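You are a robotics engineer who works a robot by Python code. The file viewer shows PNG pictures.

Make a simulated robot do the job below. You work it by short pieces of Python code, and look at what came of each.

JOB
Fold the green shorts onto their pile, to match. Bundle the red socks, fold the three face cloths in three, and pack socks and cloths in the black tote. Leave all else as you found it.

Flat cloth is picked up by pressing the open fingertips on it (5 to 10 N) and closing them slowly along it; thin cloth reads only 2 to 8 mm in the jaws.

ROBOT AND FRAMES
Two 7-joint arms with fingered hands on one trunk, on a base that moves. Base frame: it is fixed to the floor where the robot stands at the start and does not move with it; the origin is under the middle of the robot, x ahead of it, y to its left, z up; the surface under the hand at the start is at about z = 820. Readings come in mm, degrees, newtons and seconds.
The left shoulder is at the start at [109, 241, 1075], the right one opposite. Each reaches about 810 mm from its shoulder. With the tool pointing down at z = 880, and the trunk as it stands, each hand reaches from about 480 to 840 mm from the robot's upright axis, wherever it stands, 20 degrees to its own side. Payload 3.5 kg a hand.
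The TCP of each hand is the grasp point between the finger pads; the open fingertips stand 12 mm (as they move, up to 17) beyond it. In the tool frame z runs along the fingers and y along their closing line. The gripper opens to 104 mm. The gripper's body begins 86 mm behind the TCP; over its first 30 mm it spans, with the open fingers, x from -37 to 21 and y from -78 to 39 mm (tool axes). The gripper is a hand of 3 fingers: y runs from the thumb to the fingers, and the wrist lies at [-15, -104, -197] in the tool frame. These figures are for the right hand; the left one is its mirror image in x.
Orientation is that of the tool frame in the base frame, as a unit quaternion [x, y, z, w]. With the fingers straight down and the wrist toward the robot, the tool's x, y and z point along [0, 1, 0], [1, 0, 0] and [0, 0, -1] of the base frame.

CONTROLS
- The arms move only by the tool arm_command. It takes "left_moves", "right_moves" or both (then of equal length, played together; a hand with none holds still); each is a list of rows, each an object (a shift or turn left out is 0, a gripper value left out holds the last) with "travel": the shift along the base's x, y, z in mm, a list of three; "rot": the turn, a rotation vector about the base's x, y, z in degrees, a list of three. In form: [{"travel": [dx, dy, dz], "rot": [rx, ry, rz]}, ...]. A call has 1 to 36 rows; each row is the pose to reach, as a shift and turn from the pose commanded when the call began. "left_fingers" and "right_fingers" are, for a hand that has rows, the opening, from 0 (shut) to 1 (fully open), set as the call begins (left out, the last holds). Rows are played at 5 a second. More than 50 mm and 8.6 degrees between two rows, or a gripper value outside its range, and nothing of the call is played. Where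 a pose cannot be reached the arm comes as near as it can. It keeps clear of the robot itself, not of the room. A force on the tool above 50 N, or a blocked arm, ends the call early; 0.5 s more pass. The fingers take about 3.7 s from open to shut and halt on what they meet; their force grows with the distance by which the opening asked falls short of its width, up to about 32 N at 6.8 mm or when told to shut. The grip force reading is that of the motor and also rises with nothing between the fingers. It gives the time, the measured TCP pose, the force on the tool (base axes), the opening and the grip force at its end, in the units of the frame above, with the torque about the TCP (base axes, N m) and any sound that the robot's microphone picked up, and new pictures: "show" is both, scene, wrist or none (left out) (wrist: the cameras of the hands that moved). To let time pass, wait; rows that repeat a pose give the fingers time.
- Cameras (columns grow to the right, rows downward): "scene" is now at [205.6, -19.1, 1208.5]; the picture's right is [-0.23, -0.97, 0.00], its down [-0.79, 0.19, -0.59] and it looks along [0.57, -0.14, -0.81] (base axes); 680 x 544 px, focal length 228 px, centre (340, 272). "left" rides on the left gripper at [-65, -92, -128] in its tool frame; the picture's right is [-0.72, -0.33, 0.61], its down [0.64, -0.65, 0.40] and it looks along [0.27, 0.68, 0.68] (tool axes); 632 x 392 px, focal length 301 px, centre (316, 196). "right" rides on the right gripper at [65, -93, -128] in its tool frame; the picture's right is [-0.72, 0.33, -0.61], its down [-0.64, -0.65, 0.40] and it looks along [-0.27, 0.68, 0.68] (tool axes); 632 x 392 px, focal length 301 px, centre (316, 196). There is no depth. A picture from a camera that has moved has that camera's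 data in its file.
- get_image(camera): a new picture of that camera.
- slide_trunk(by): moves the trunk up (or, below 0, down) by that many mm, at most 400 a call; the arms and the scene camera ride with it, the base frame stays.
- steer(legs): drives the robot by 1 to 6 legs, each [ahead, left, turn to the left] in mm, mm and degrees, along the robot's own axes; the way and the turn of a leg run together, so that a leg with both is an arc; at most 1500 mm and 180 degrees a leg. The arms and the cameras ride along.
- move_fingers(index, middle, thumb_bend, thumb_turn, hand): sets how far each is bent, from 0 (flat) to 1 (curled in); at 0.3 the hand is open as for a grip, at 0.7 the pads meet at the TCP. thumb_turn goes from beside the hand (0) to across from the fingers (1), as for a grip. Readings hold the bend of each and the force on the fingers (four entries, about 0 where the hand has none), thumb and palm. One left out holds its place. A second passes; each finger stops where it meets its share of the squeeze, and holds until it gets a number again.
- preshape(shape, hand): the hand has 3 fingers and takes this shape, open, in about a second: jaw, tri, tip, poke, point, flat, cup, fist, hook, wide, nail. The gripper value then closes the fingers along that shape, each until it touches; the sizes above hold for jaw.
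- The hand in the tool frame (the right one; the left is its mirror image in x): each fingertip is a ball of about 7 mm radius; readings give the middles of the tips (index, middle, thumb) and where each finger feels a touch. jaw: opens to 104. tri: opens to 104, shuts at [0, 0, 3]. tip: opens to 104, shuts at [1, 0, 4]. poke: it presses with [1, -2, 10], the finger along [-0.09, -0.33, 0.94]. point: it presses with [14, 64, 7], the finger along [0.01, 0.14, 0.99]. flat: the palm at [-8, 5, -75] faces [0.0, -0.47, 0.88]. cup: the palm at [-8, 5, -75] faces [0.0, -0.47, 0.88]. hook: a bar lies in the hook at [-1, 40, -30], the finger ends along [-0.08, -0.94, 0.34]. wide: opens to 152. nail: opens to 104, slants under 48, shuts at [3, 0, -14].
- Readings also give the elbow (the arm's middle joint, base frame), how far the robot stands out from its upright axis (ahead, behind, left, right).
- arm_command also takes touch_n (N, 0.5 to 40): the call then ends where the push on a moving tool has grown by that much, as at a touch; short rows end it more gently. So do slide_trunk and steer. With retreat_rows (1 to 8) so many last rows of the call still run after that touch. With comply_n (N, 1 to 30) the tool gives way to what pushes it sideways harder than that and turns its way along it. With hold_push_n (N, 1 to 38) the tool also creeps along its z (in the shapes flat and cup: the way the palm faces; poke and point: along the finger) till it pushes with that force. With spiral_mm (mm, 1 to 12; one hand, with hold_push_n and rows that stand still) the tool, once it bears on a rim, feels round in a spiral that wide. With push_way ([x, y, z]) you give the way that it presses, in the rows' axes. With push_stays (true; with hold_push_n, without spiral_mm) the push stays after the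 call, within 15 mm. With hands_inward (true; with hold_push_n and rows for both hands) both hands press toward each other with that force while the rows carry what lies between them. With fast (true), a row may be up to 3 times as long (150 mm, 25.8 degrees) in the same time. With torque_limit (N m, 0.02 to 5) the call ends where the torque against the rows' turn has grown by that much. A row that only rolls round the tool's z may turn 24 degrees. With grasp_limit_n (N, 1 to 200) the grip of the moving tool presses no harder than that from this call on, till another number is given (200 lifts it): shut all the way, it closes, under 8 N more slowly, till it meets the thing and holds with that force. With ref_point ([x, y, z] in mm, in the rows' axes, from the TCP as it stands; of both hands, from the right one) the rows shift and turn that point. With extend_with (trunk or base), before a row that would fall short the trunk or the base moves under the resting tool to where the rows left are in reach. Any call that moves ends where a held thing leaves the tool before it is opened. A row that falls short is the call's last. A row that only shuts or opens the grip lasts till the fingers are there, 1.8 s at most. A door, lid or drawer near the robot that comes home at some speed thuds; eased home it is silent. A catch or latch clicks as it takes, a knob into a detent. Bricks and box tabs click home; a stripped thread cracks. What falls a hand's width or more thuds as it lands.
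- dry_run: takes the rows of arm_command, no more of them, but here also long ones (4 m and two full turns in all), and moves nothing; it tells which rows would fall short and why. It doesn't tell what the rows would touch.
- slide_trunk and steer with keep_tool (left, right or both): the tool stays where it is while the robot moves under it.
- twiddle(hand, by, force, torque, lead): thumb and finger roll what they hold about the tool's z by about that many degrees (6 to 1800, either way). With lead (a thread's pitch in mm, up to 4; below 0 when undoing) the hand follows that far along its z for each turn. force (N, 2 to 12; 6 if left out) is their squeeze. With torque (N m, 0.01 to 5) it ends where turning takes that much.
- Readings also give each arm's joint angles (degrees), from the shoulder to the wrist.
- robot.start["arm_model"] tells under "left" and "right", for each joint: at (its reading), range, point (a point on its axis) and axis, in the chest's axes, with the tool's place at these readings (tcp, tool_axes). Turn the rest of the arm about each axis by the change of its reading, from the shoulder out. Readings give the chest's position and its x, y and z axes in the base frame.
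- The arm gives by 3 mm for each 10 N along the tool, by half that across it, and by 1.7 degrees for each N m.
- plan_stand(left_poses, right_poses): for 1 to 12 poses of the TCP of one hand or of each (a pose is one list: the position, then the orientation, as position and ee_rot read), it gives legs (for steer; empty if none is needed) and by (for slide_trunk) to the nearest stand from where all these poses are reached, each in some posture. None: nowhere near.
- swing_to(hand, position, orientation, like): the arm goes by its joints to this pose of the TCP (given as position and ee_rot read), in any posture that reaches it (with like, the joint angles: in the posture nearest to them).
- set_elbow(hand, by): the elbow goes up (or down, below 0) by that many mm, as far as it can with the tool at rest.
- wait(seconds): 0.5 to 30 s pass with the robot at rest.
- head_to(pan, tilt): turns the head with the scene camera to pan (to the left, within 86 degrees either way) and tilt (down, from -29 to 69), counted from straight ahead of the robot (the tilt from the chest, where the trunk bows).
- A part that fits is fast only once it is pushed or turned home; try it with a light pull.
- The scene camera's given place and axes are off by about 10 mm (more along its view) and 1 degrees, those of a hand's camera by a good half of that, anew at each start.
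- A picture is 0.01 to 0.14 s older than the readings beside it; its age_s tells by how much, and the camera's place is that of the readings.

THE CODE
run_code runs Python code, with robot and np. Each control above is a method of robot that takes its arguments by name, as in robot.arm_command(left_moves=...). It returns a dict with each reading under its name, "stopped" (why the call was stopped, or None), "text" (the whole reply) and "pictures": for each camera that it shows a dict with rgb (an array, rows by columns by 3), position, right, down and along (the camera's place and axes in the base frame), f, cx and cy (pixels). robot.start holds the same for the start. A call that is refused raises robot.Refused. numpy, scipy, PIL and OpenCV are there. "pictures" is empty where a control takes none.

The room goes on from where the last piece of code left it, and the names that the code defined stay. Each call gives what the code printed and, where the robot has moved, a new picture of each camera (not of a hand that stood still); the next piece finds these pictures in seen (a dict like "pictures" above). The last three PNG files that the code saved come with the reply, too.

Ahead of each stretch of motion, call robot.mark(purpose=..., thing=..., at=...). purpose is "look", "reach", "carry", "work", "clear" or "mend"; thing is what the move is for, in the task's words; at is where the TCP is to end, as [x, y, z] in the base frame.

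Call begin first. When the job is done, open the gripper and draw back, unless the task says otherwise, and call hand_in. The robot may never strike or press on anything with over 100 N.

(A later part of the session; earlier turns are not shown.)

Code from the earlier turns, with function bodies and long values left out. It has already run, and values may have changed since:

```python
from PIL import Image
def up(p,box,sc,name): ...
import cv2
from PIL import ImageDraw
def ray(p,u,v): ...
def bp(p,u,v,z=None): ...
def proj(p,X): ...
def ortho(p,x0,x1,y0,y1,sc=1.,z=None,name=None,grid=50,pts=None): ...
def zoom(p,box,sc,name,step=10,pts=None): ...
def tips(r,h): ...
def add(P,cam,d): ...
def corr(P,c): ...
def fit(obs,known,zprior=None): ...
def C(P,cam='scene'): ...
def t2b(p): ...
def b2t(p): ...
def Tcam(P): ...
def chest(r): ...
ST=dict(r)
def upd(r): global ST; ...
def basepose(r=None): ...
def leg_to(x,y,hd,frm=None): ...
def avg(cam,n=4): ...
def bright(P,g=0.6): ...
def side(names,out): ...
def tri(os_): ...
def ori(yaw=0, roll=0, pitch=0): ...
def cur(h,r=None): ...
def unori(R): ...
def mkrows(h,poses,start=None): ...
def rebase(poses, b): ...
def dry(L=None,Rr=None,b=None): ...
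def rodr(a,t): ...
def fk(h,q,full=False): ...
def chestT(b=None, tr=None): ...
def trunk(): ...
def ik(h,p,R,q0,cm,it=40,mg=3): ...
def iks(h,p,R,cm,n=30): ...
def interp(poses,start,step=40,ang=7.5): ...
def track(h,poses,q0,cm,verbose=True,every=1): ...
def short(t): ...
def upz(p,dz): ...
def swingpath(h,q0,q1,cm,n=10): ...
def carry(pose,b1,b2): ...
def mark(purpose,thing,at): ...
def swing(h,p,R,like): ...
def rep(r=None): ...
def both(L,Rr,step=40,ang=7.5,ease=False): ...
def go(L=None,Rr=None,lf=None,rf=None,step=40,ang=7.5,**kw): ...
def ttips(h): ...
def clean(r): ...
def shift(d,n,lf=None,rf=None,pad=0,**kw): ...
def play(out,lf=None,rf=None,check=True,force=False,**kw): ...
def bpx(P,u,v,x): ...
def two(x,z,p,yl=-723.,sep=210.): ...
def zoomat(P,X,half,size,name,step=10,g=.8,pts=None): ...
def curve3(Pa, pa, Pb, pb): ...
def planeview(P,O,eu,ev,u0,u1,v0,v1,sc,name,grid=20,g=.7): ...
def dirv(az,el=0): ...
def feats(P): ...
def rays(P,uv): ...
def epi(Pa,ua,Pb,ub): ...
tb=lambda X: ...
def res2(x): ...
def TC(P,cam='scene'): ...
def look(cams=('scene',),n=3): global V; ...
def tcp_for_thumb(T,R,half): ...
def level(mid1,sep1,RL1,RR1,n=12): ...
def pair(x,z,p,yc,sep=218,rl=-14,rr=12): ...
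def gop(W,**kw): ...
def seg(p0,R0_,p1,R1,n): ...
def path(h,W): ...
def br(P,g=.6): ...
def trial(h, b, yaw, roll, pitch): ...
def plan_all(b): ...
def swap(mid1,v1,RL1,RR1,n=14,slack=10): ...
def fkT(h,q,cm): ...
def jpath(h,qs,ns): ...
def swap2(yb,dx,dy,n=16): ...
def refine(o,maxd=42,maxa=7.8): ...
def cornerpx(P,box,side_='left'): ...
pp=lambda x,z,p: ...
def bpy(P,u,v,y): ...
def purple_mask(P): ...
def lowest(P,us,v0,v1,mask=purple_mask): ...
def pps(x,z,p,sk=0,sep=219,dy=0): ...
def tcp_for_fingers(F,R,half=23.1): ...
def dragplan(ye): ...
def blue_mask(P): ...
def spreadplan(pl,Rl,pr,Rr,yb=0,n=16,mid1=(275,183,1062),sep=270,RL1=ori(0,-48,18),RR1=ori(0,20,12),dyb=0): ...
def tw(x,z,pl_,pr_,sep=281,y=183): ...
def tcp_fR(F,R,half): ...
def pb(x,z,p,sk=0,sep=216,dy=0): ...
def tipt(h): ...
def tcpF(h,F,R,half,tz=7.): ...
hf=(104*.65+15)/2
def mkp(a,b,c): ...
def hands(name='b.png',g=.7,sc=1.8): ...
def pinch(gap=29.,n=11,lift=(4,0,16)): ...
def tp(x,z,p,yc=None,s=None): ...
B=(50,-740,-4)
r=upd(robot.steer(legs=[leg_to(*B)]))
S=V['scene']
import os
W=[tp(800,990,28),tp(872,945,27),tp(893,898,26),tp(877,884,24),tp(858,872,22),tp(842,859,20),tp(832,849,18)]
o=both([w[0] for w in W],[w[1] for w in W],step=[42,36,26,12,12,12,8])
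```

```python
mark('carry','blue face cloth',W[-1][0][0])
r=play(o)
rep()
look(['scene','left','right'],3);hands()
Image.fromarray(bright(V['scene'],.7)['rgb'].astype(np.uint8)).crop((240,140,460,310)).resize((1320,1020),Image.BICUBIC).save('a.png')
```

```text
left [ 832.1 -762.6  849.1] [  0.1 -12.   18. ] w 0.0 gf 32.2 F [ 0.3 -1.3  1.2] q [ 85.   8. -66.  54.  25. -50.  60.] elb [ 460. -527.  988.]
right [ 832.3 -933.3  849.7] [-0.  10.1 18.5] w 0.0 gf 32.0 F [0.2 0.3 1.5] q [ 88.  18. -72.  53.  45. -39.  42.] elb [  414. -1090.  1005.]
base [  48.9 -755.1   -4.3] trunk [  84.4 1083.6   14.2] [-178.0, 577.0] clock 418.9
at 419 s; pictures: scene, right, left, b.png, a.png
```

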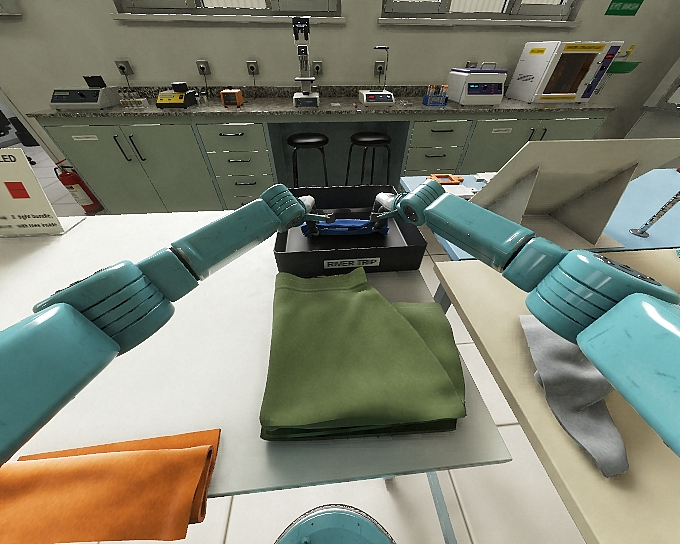

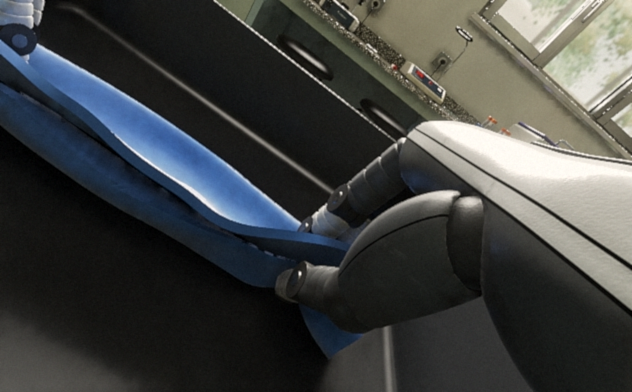

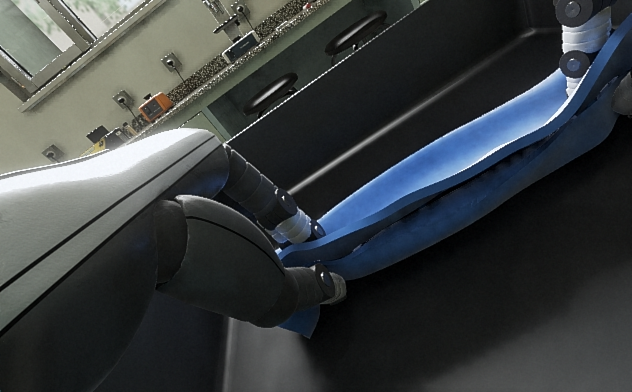

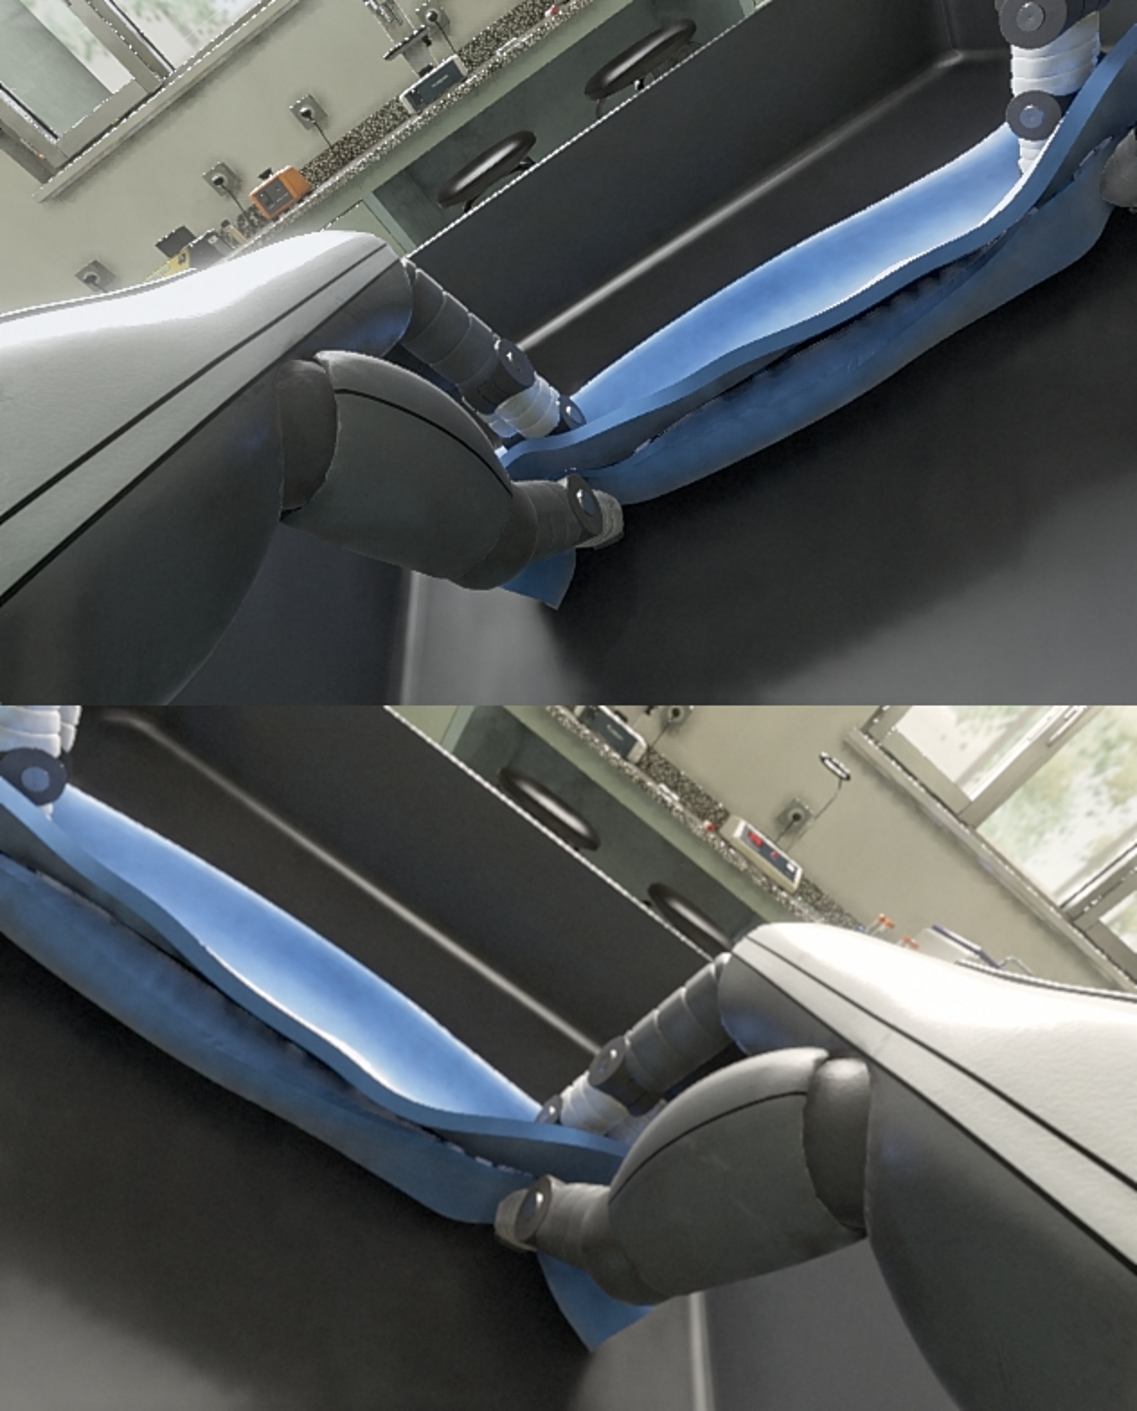

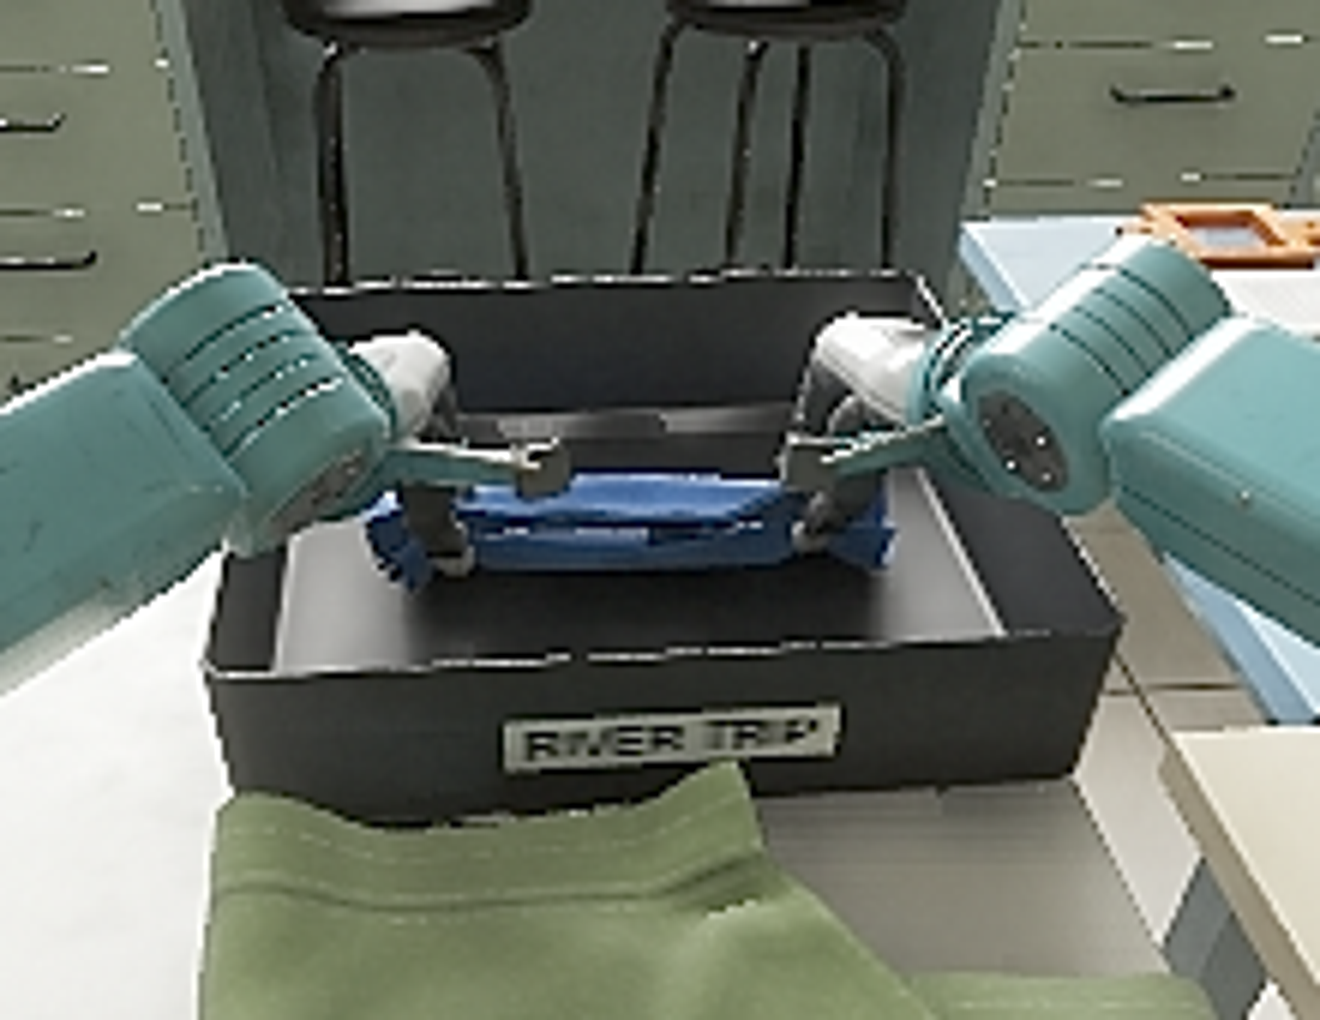

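```python
def release(x,z,top=(775,960,20),op=.55):
    o={}
    for h,i in (('left',0),('right',1)):
        a=tp(x-23,z+2,12)[i];b=tp(x-27,z+12,12)[i];c=tp(x-32,z+45,14)[i];d=tp(*top)[i]
        o[h]=path(h,[(*a,9),(*b,1),(*c,2),(*d,2)])
    return play(refine(o),lf=op,rf=op)
mark('clear','blue face cloth',tp(775,960,20)[0][0])
r=release(832,849)
rep()
look(['scene','left','right'],3);hands()
Image.fromarray(bright(V['scene'],.7)['rgb'].astype(np.uint8)).crop((240,140,460,310)).resize((1320,1020),Image.BICUBIC).save('a.png')
def o3(z=836,box=(700,1000,-1030,-670),sc=1.7,g=.6):
    Image.fromarray(np.hstack([(ortho(bright(V[c],g),*box,sc,z=z,name='t.png'),np.array(Image.open('t.png')))[1] for c in ('scene','left','right') if c in V])).save('c.png');os.remove('t.png')
o3()
```

```text
left [ 775.1 -760.9  960. ] [  0.1 -12.2  20. ] w 57.6 gf 0.1 F [ 0.  -0.5  0.6] q [ 90.  17. -63.  81.  28. -71.  64.] elb [ 465. -482. 1018.]
right [ 775.2 -931.9  959.6] [ 0.2  9.8 19.5] w 58.0 gf 0.1 F [-0.1 -0.3  0.2] q [ 94.  29. -68.  80.  44. -58.  51.] elb [  397. -1147.  1039.]
base [  48.9 -755.1   -4.3] trunk [  84.5 1083.6   14.2] [-178.0, 577.0] clock 422.8
at 423 s; pictures: scene, right, left, b.png, a.png, c.png
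```

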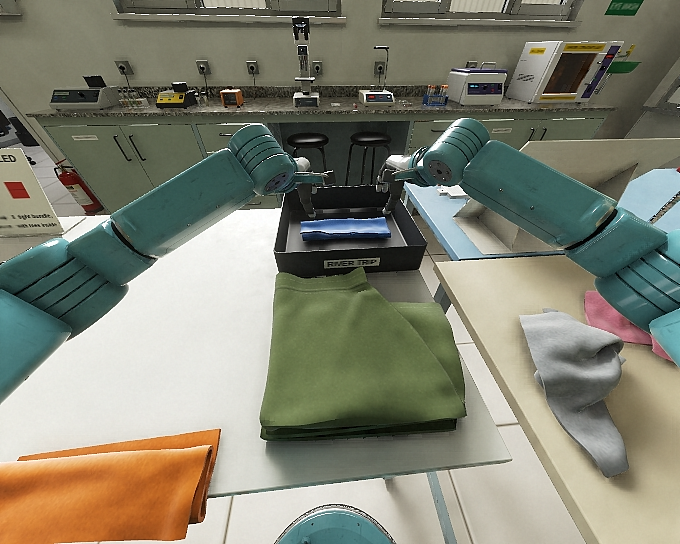

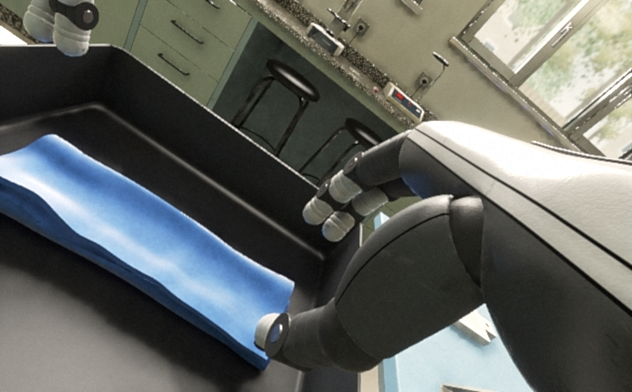

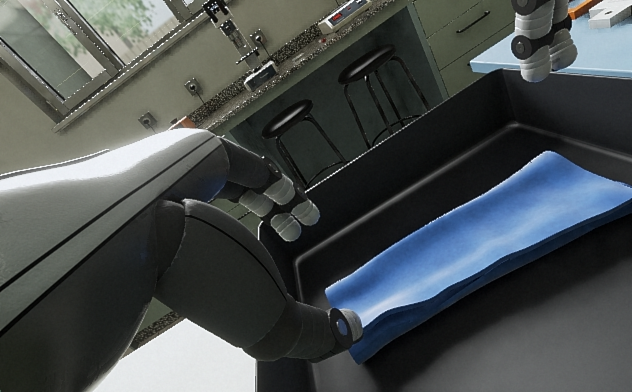

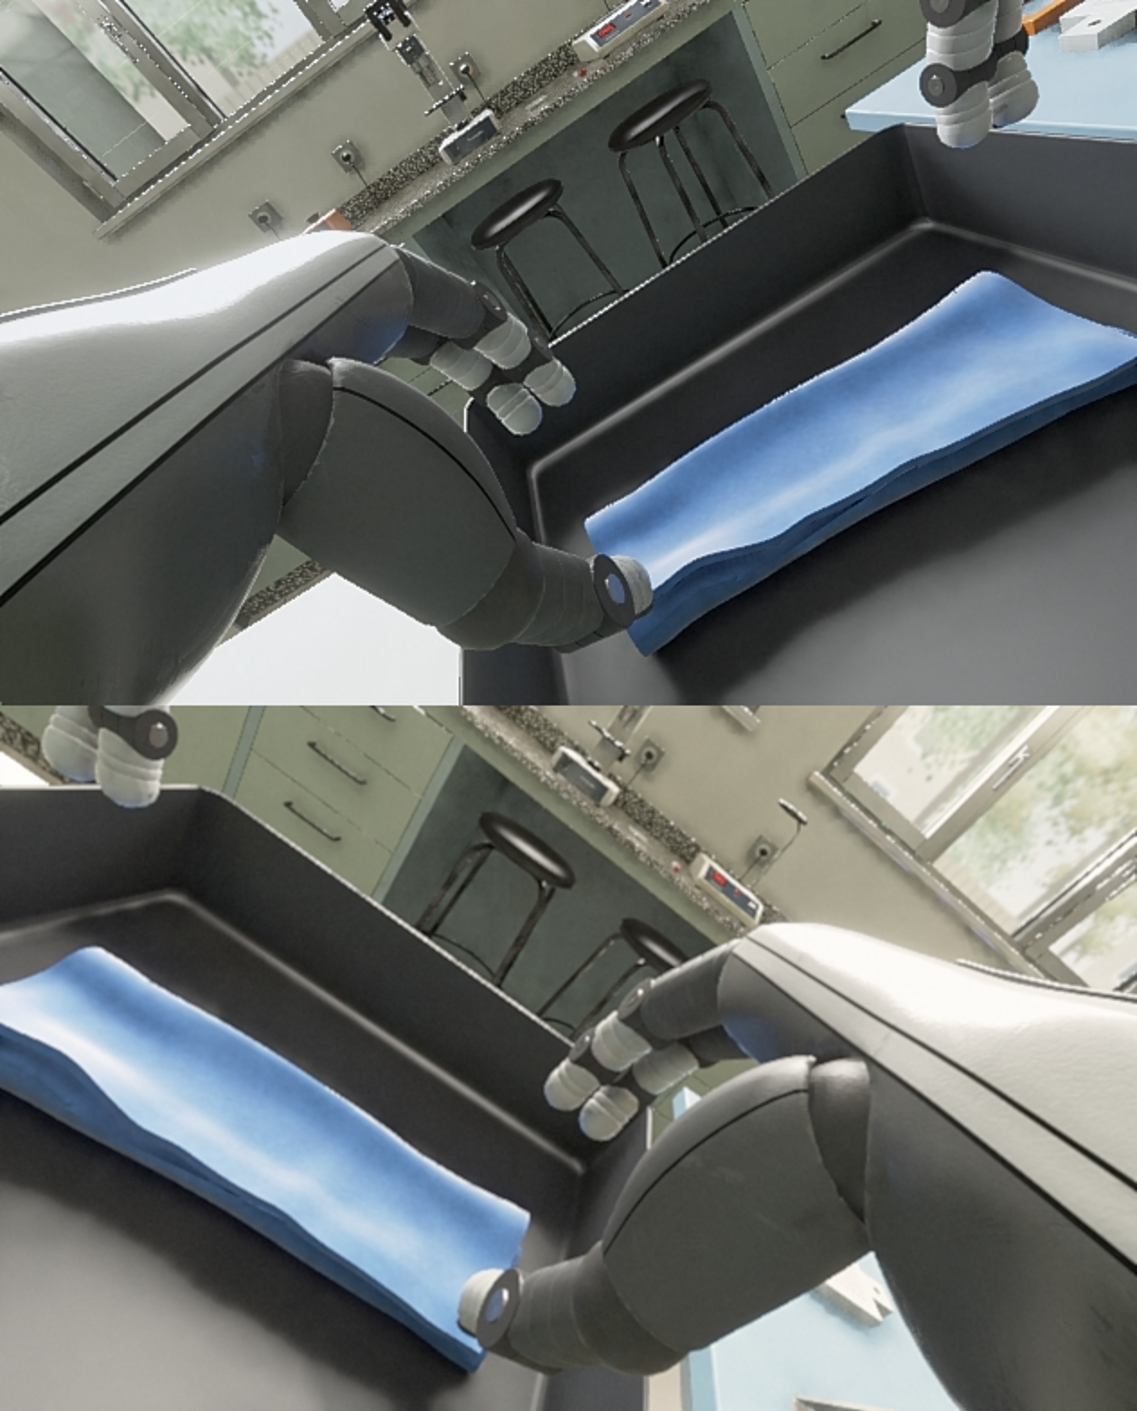

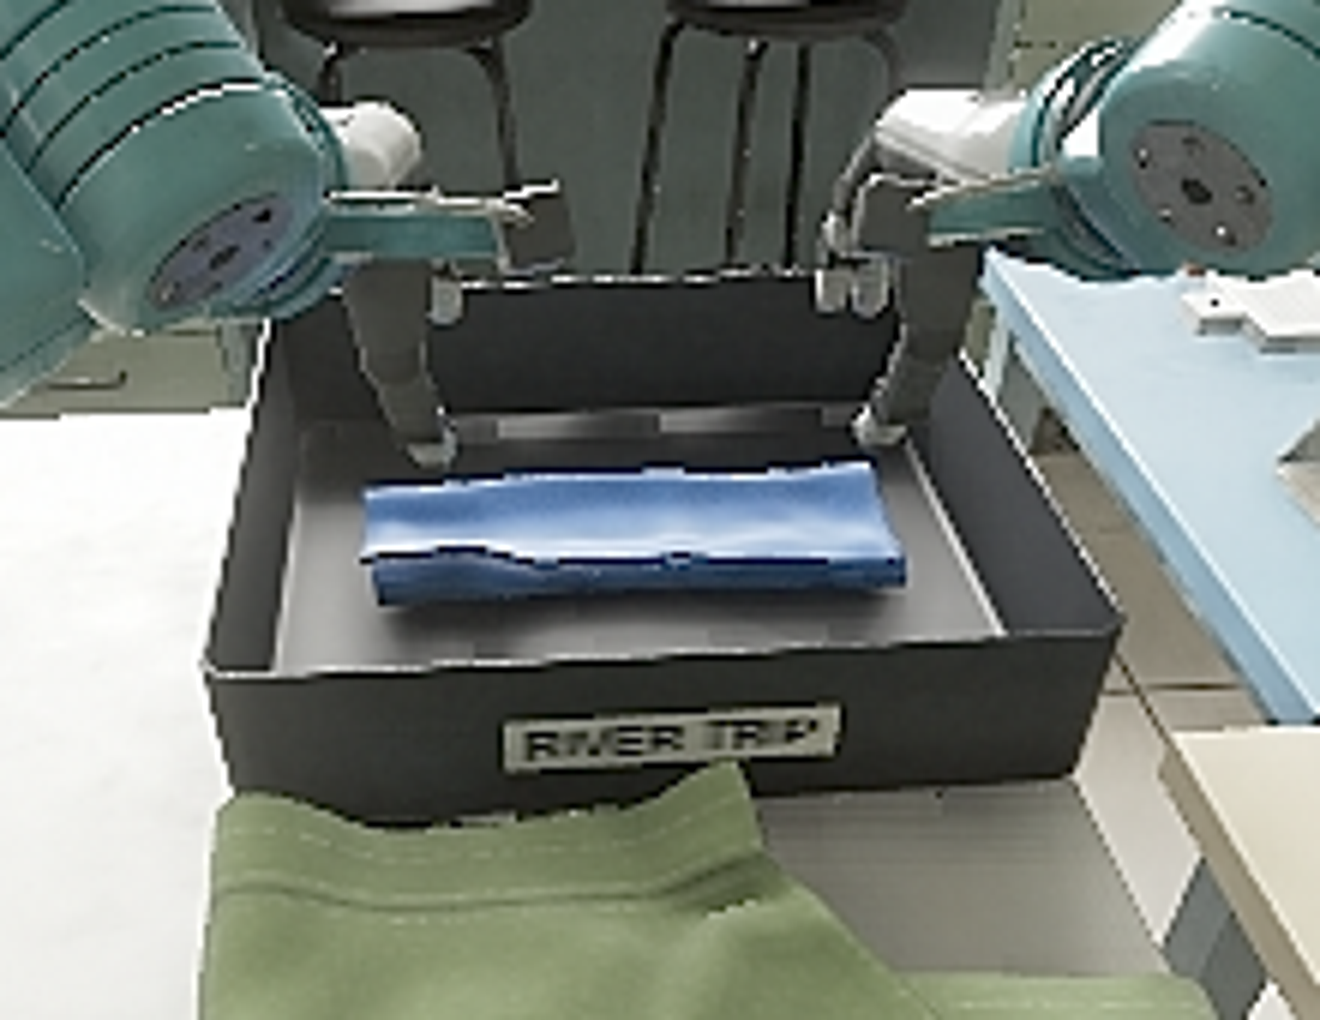

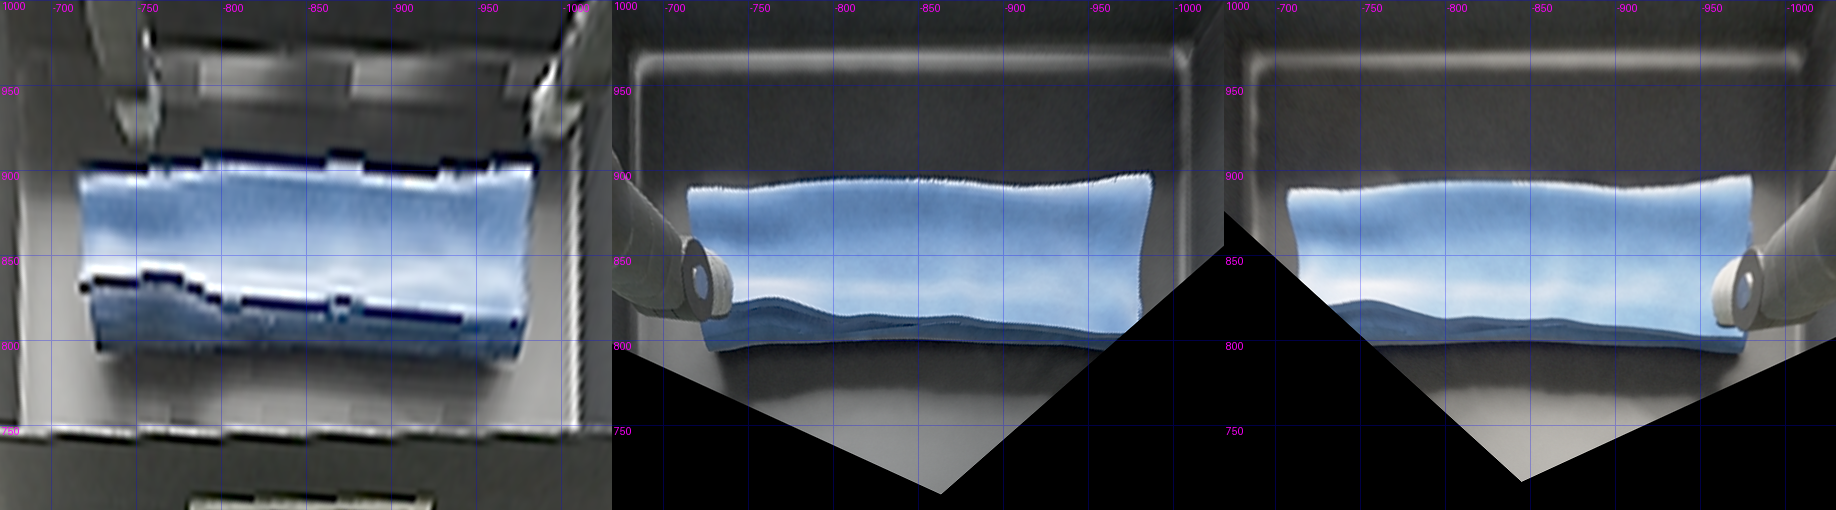

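```python
B2=(-222,-490,0)
def ready(Bn,yc):
    return [carry(q,Bn,basepose()) for q in pair(Bn[0]+555,962,33,yc,176,-12,10)]
rl_,rr_=ready(B2,-490)
o=both([rl_],[rr_],step=42)
for h in o: track(h,o[h],ST[h+'_joint angles'],chestT(),every=10)
mark('reach','orange face cloth',(285,-402,816))
r=play(o,lf=.65,rf=.65);rep()
```

```text
l 0 [ 741.9 -750.6  960.4] [ -0.8 -12.3  22.6] [ 87.1  22.3 -63.4  94.4  24.6 -74.7  68.5] err 0 0 elb [ 456.9 -453.4 1005.7]
l 4 [ 609.  -709.3  962. ] [ -4.3 -12.   33. ] [ 77.8  38.5 -65.5 134.6  11.4 -87.2  79.1] err 0 0 elb [ 414.6 -373.4  977.1]
r 0 [ 739.3 -922.5  960.1] [-0.6  9.7 22.2] [ 91.4  33.6 -68.2  94.2  36.9 -62.3  60.2] err 0 0 elb [  383.8 -1166.6  1030.2]
r 4 [ 595.7 -884.8  962. ] [-4.3 10.  33. ] [ 84.   38.9 -71.7 134.2  12.6 -88.6  83. ] err 0 0 elb [  359.8 -1188.1   999.9]
left [ 608.9 -709.9  962. ] [ -4.4 -11.9  32.8] w 66.2 gf 0.1 F [ 1.3 -1.   0.1] q [ 79.  39. -66. 135.  12. -87.  80.] elb [ 415. -373.  980.]
right [ 594.9 -884.8  962.2] [-4.7 10.7 32.9] w 67.0 gf 0.0 F [ 0.2 -0.6  0.6] q [ 84.  39. -71. 134.  13. -89.  83.] elb [  359. -1188.   999.]
base [  49.  -755.1   -4.3] trunk [  84.8 1083.4   14.3] [-178.0, 577.0] clock 424.3
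at 424 s; pictures: scene, right, left
```

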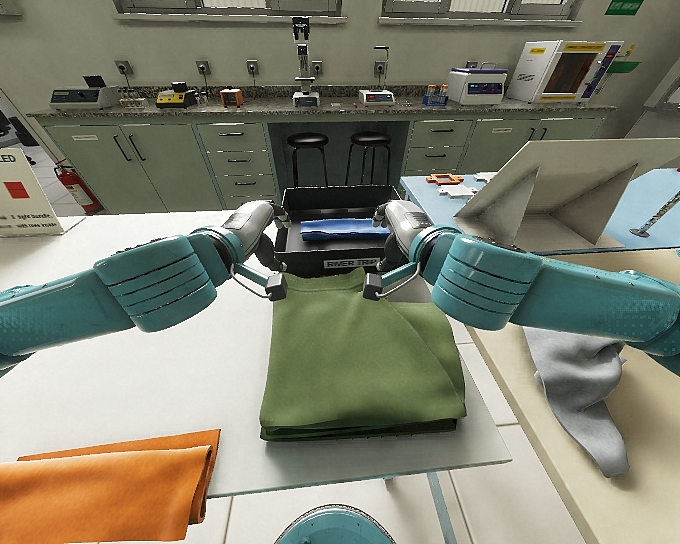

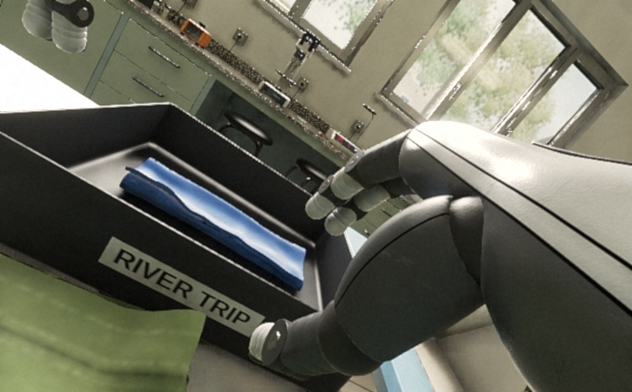

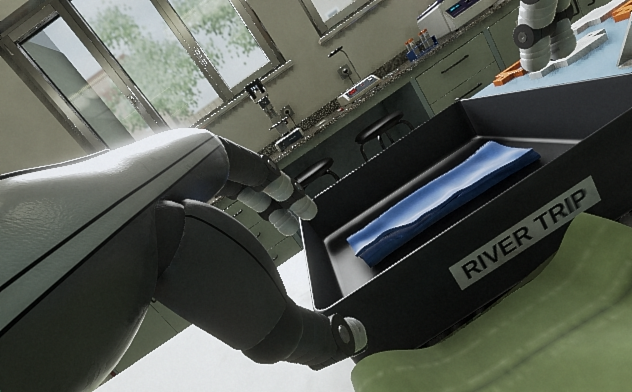

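```python
r=upd(robot.steer(legs=[leg_to(*B2)]));print(clean(r));rep()
look(['scene','left','right'],3);hands()
o3(z=834,box=(220,420,-660,-320),sc=1.8,g=.8)
```

```text
[]
left [ 336.2 -402.5  961.7] [ -0.5 -11.9  32.9] w 66.2 gf 0.1 F [ 0.6 -1.1  0. ] q [ 79.  39. -66. 134.  12. -87.  80.] elb [120. -80. 980.]
right [ 334.6 -577.9  961.9] [-0.6 10.5 32.7] w 67.0 gf 0.1 F [ 0.1 -0.6  1. ] q [ 84.  39. -71. 134.  13. -89.  83.] elb [ 120. -897.  999.]
base [-221.2 -486.5   -0.2] trunk [  86.7 1083.3   14.3] [-177.0, 577.0] clock 426.8
at 427 s; pictures: scene, right, left, b.png, c.png
```

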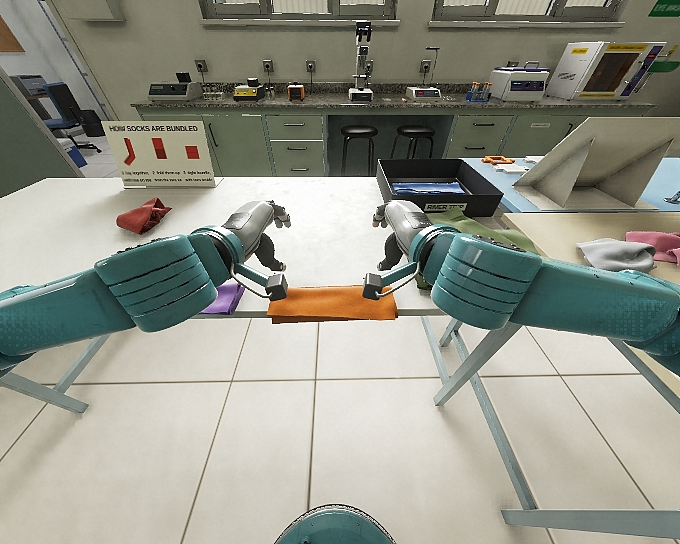

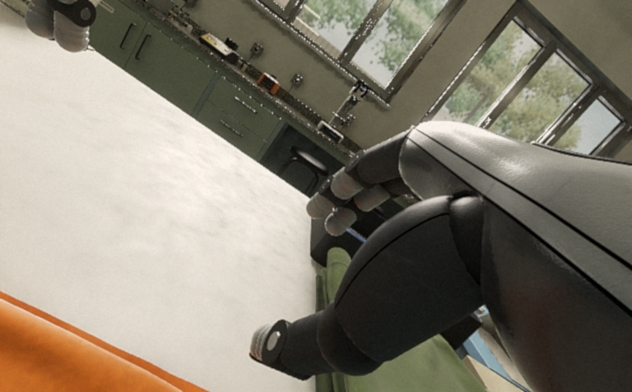

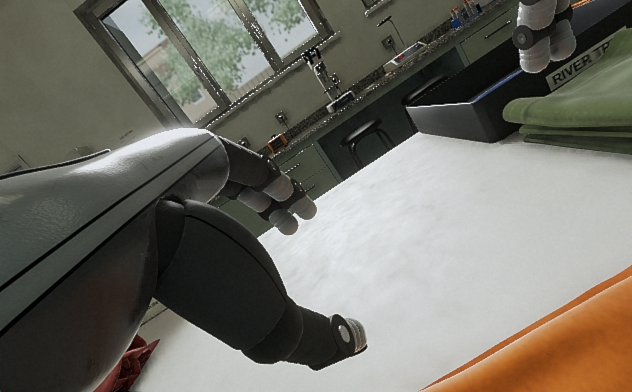

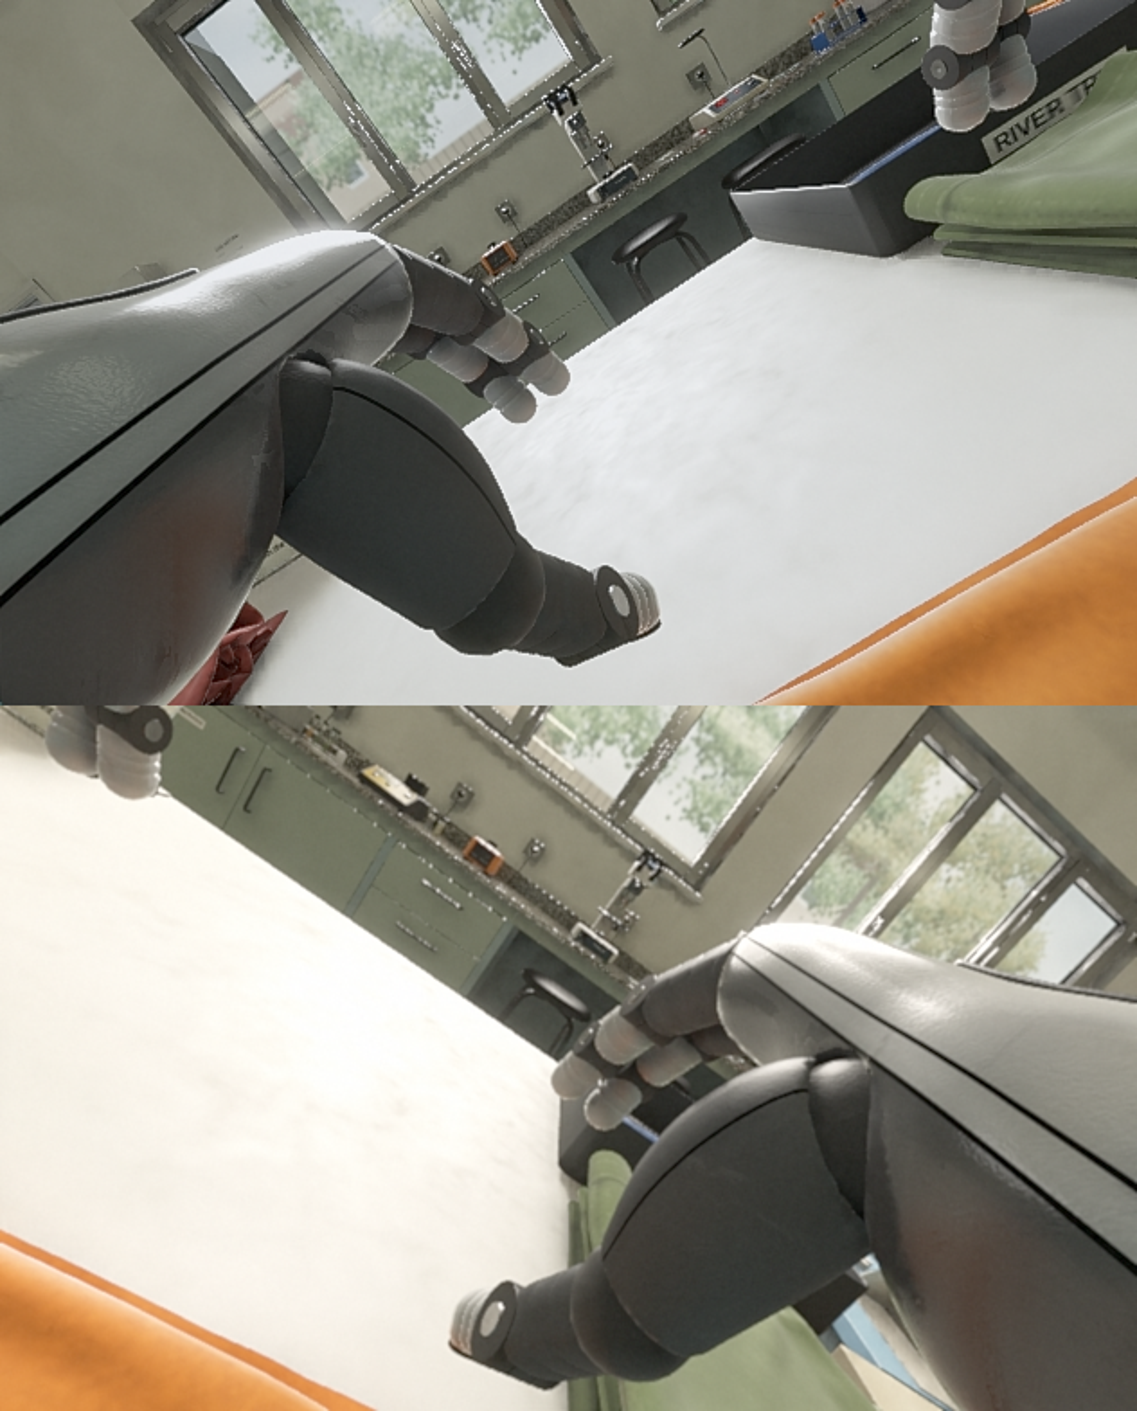

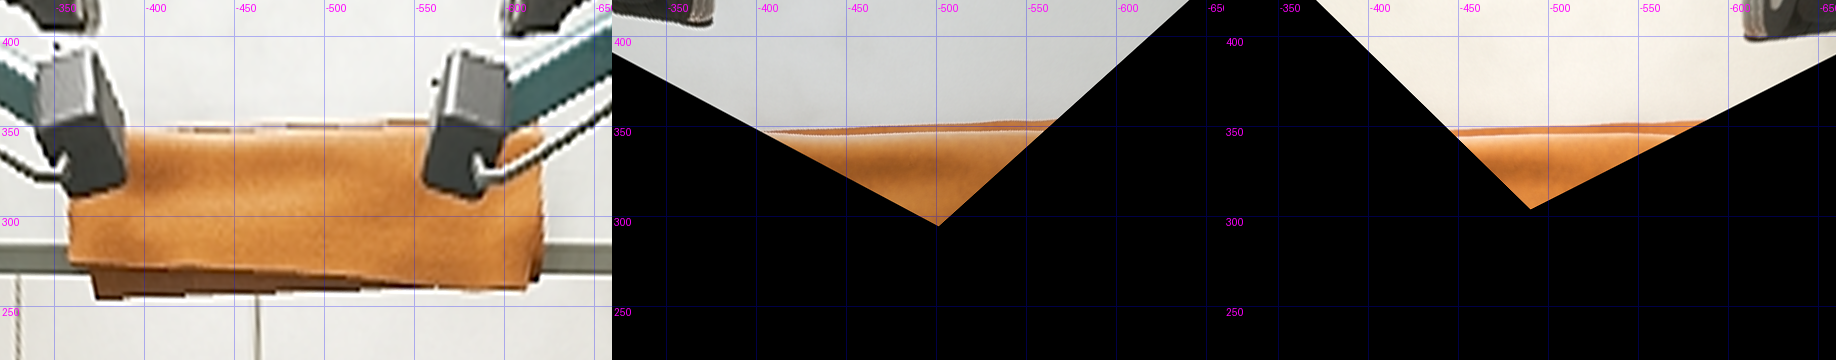

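```python
def approach(Fl,Fr,p=55,hf=41.3):
    RL,RR=ori(0,-12,p),ori(0,10,p);o={}
    for h,F,R,rl in (('left',Fl,RL,-12),('right',Fr,RR,10)):
        q=tcpF(h,F,R,hf,4)
        o[h]=path(h,[(q+[14,0,80],ori(0,rl,p-19),3),(q+[-8,0,40],ori(0,rl,p-8),2),(q+[-7,0,14],ori(0,rl,p-1),2),(q,R,2)])
    return o
o=approach((303,-401,842),(299,-577,842))
print(short(dry(o['left'],o['right'])))
for (p,R_) in o['right']: print(p,p-hf*R_.as_matrix()[:,1]+3*R_.as_matrix()[:,2])
```

```text
every row is in reach
[ 318.3 -577.   938.2] [ 285.7 -576.2  912.7]
[ 302.  -576.1  914.4] [ 269.9 -575.5  888.4]
[ 285.7 -575.2  890.7] [ 254.1 -574.7  864. ]
[ 274.7 -575.2  870.7] [ 245.8 -574.7  841.1]
[ 263.7 -575.2  850.7] [ 237.7 -574.7  818.5]
[ 264.2 -575.2  837.7] [ 240.2 -574.7  803.9]
[ 264.7 -575.2  824.7] [ 242.8 -574.7  789.5]
[ 268.2 -575.2  817.7] [ 246.7 -574.7  782.3]
[ 271.7 -575.2  810.7] [ 250.5 -574.7  775.2]
at 427 s; pictures: scene
```

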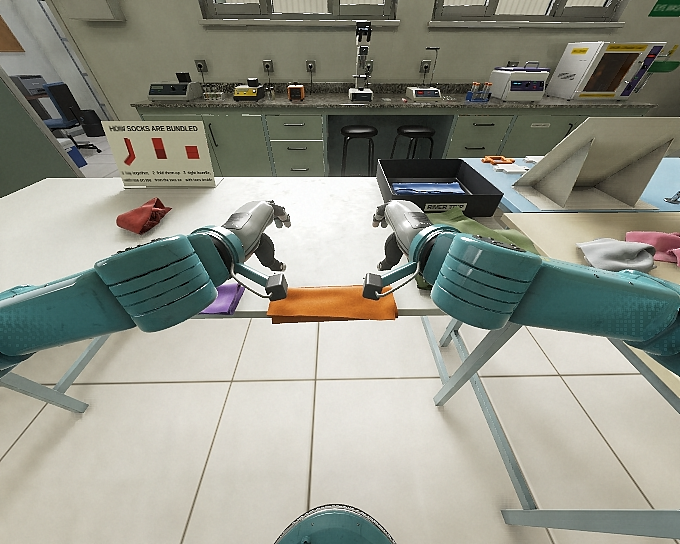

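```python
mark('reach','orange face cloth',o['left'][-1][0])
r=play(o);rep();print(ttips('left'),ttips('right'))
look(['scene','left','right'],2);hands()
```

```text
left [ 274.9 -403.   811.5] [  0.3 -12.2  54.8] w 66.2 gf 0.0 F [ 0.5 -0.4  0.8] q [ 51.  40. -92. 126. -57. -80. 102.] elb [ 36. -73. 880.]
right [ 271.6 -575.3  811. ] [ 0. 10. 55.] w 67.0 gf 0.1 F [ 0.2 -0.5  0.7] q [ 58.  40. -99. 126. -55. -85. 103.] elb [  50. -898.  893.]
base [-227.1 -485.4   -0.4] trunk [  92.  1083.1   14.3] [-177.0, 577.0] clock 429.7
[[ 299.8 -409.5  843.3]
 [ 303.6 -393.2  841.7]
 [ 253.6 -403.3  776.9]] [[ 297.3 -568.8  843.9]
 [ 299.5 -585.3  840.7]
 [ 250.6 -574.9  775.9]]
at 430 s; pictures: scene, right, left, b.png
```

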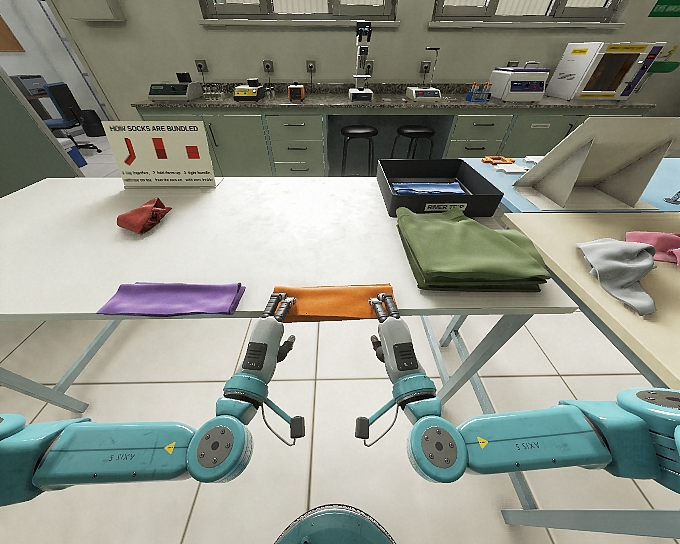

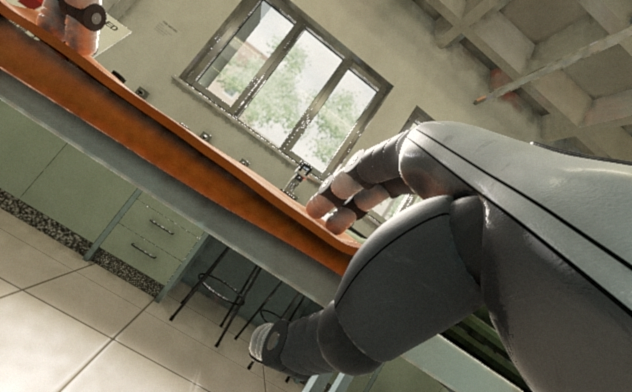

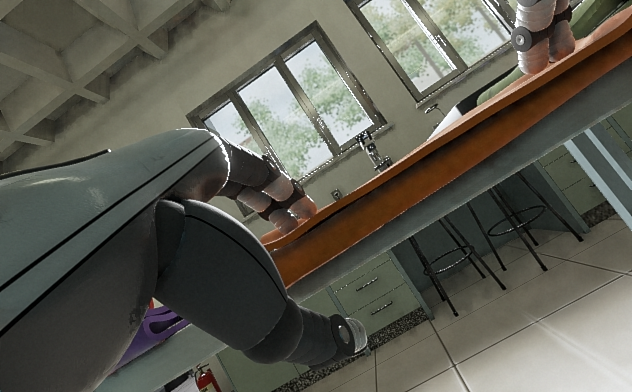

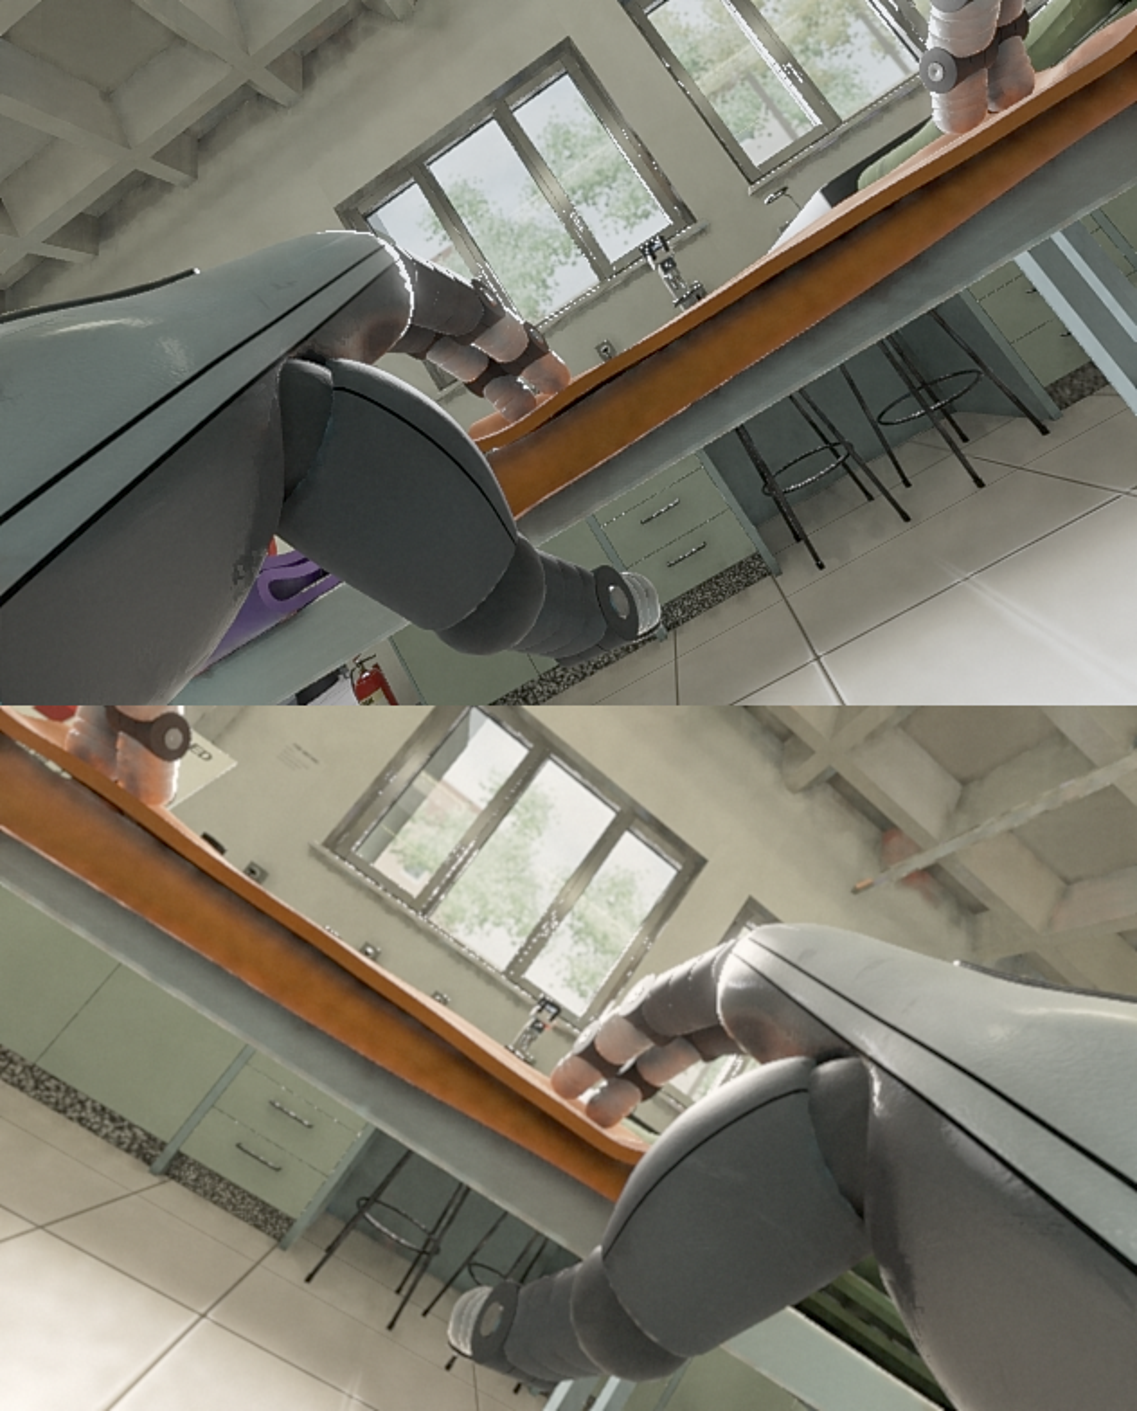

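```python
def omask(P):
    a=P['rgb'].astype(float);return (a[...,0]>1.45*a[...,2]+8)&(a[...,0]>1.25*a[...,1])
def sect(y,masks,x0=230,x1=340,z0=770,z1=860,sc=8):
    xs=x0+(np.arange((x1-x0)*sc)+.5)/sc;zs=z1-(np.arange((z1-z0)*sc)+.5)/sc
    X=np.stack([np.tile(xs,(len(zs),1)),np.full((len(zs),len(xs)),y),np.tile(zs[:,None],(1,len(xs)))],-1)
    im=np.zeros(X.shape[:2]+(3,),np.uint8)
    for k,c in enumerate(('scene','left','right')):
        uv,d=proj(V[c],X);m=cv2.remap(masks(V[c]).astype(np.uint8)*255,uv[...,0].astype(np.float32)-.5,uv[...,1].astype(np.float32)-.5,cv2.INTER_LINEAR)
        im[...,k]=m
    I=Image.fromarray(im);D=ImageDraw.Draw(I)
    for x in range(x0,x1,10): D.line([((x-x0)*sc,0),((x-x0)*sc,I.height)],fill=(128,128,128));D.text(((x-x0)*sc+2,2),str(x),fill=(255,255,0))
    for z in range(z0,z1,10): D.line([(0,(z1-z)*sc),(I.width,(z1-z)*sc)],fill=(128,128,128));D.text((2,(z1-z)*sc+2),str(z),fill=(255,255,0))
    return np.array(I)
Image.fromarray(np.hstack([sect(-430,omask),sect(-550,omask)])).save('c.png')
```

```text
at 430 s; pictures: c.png
```

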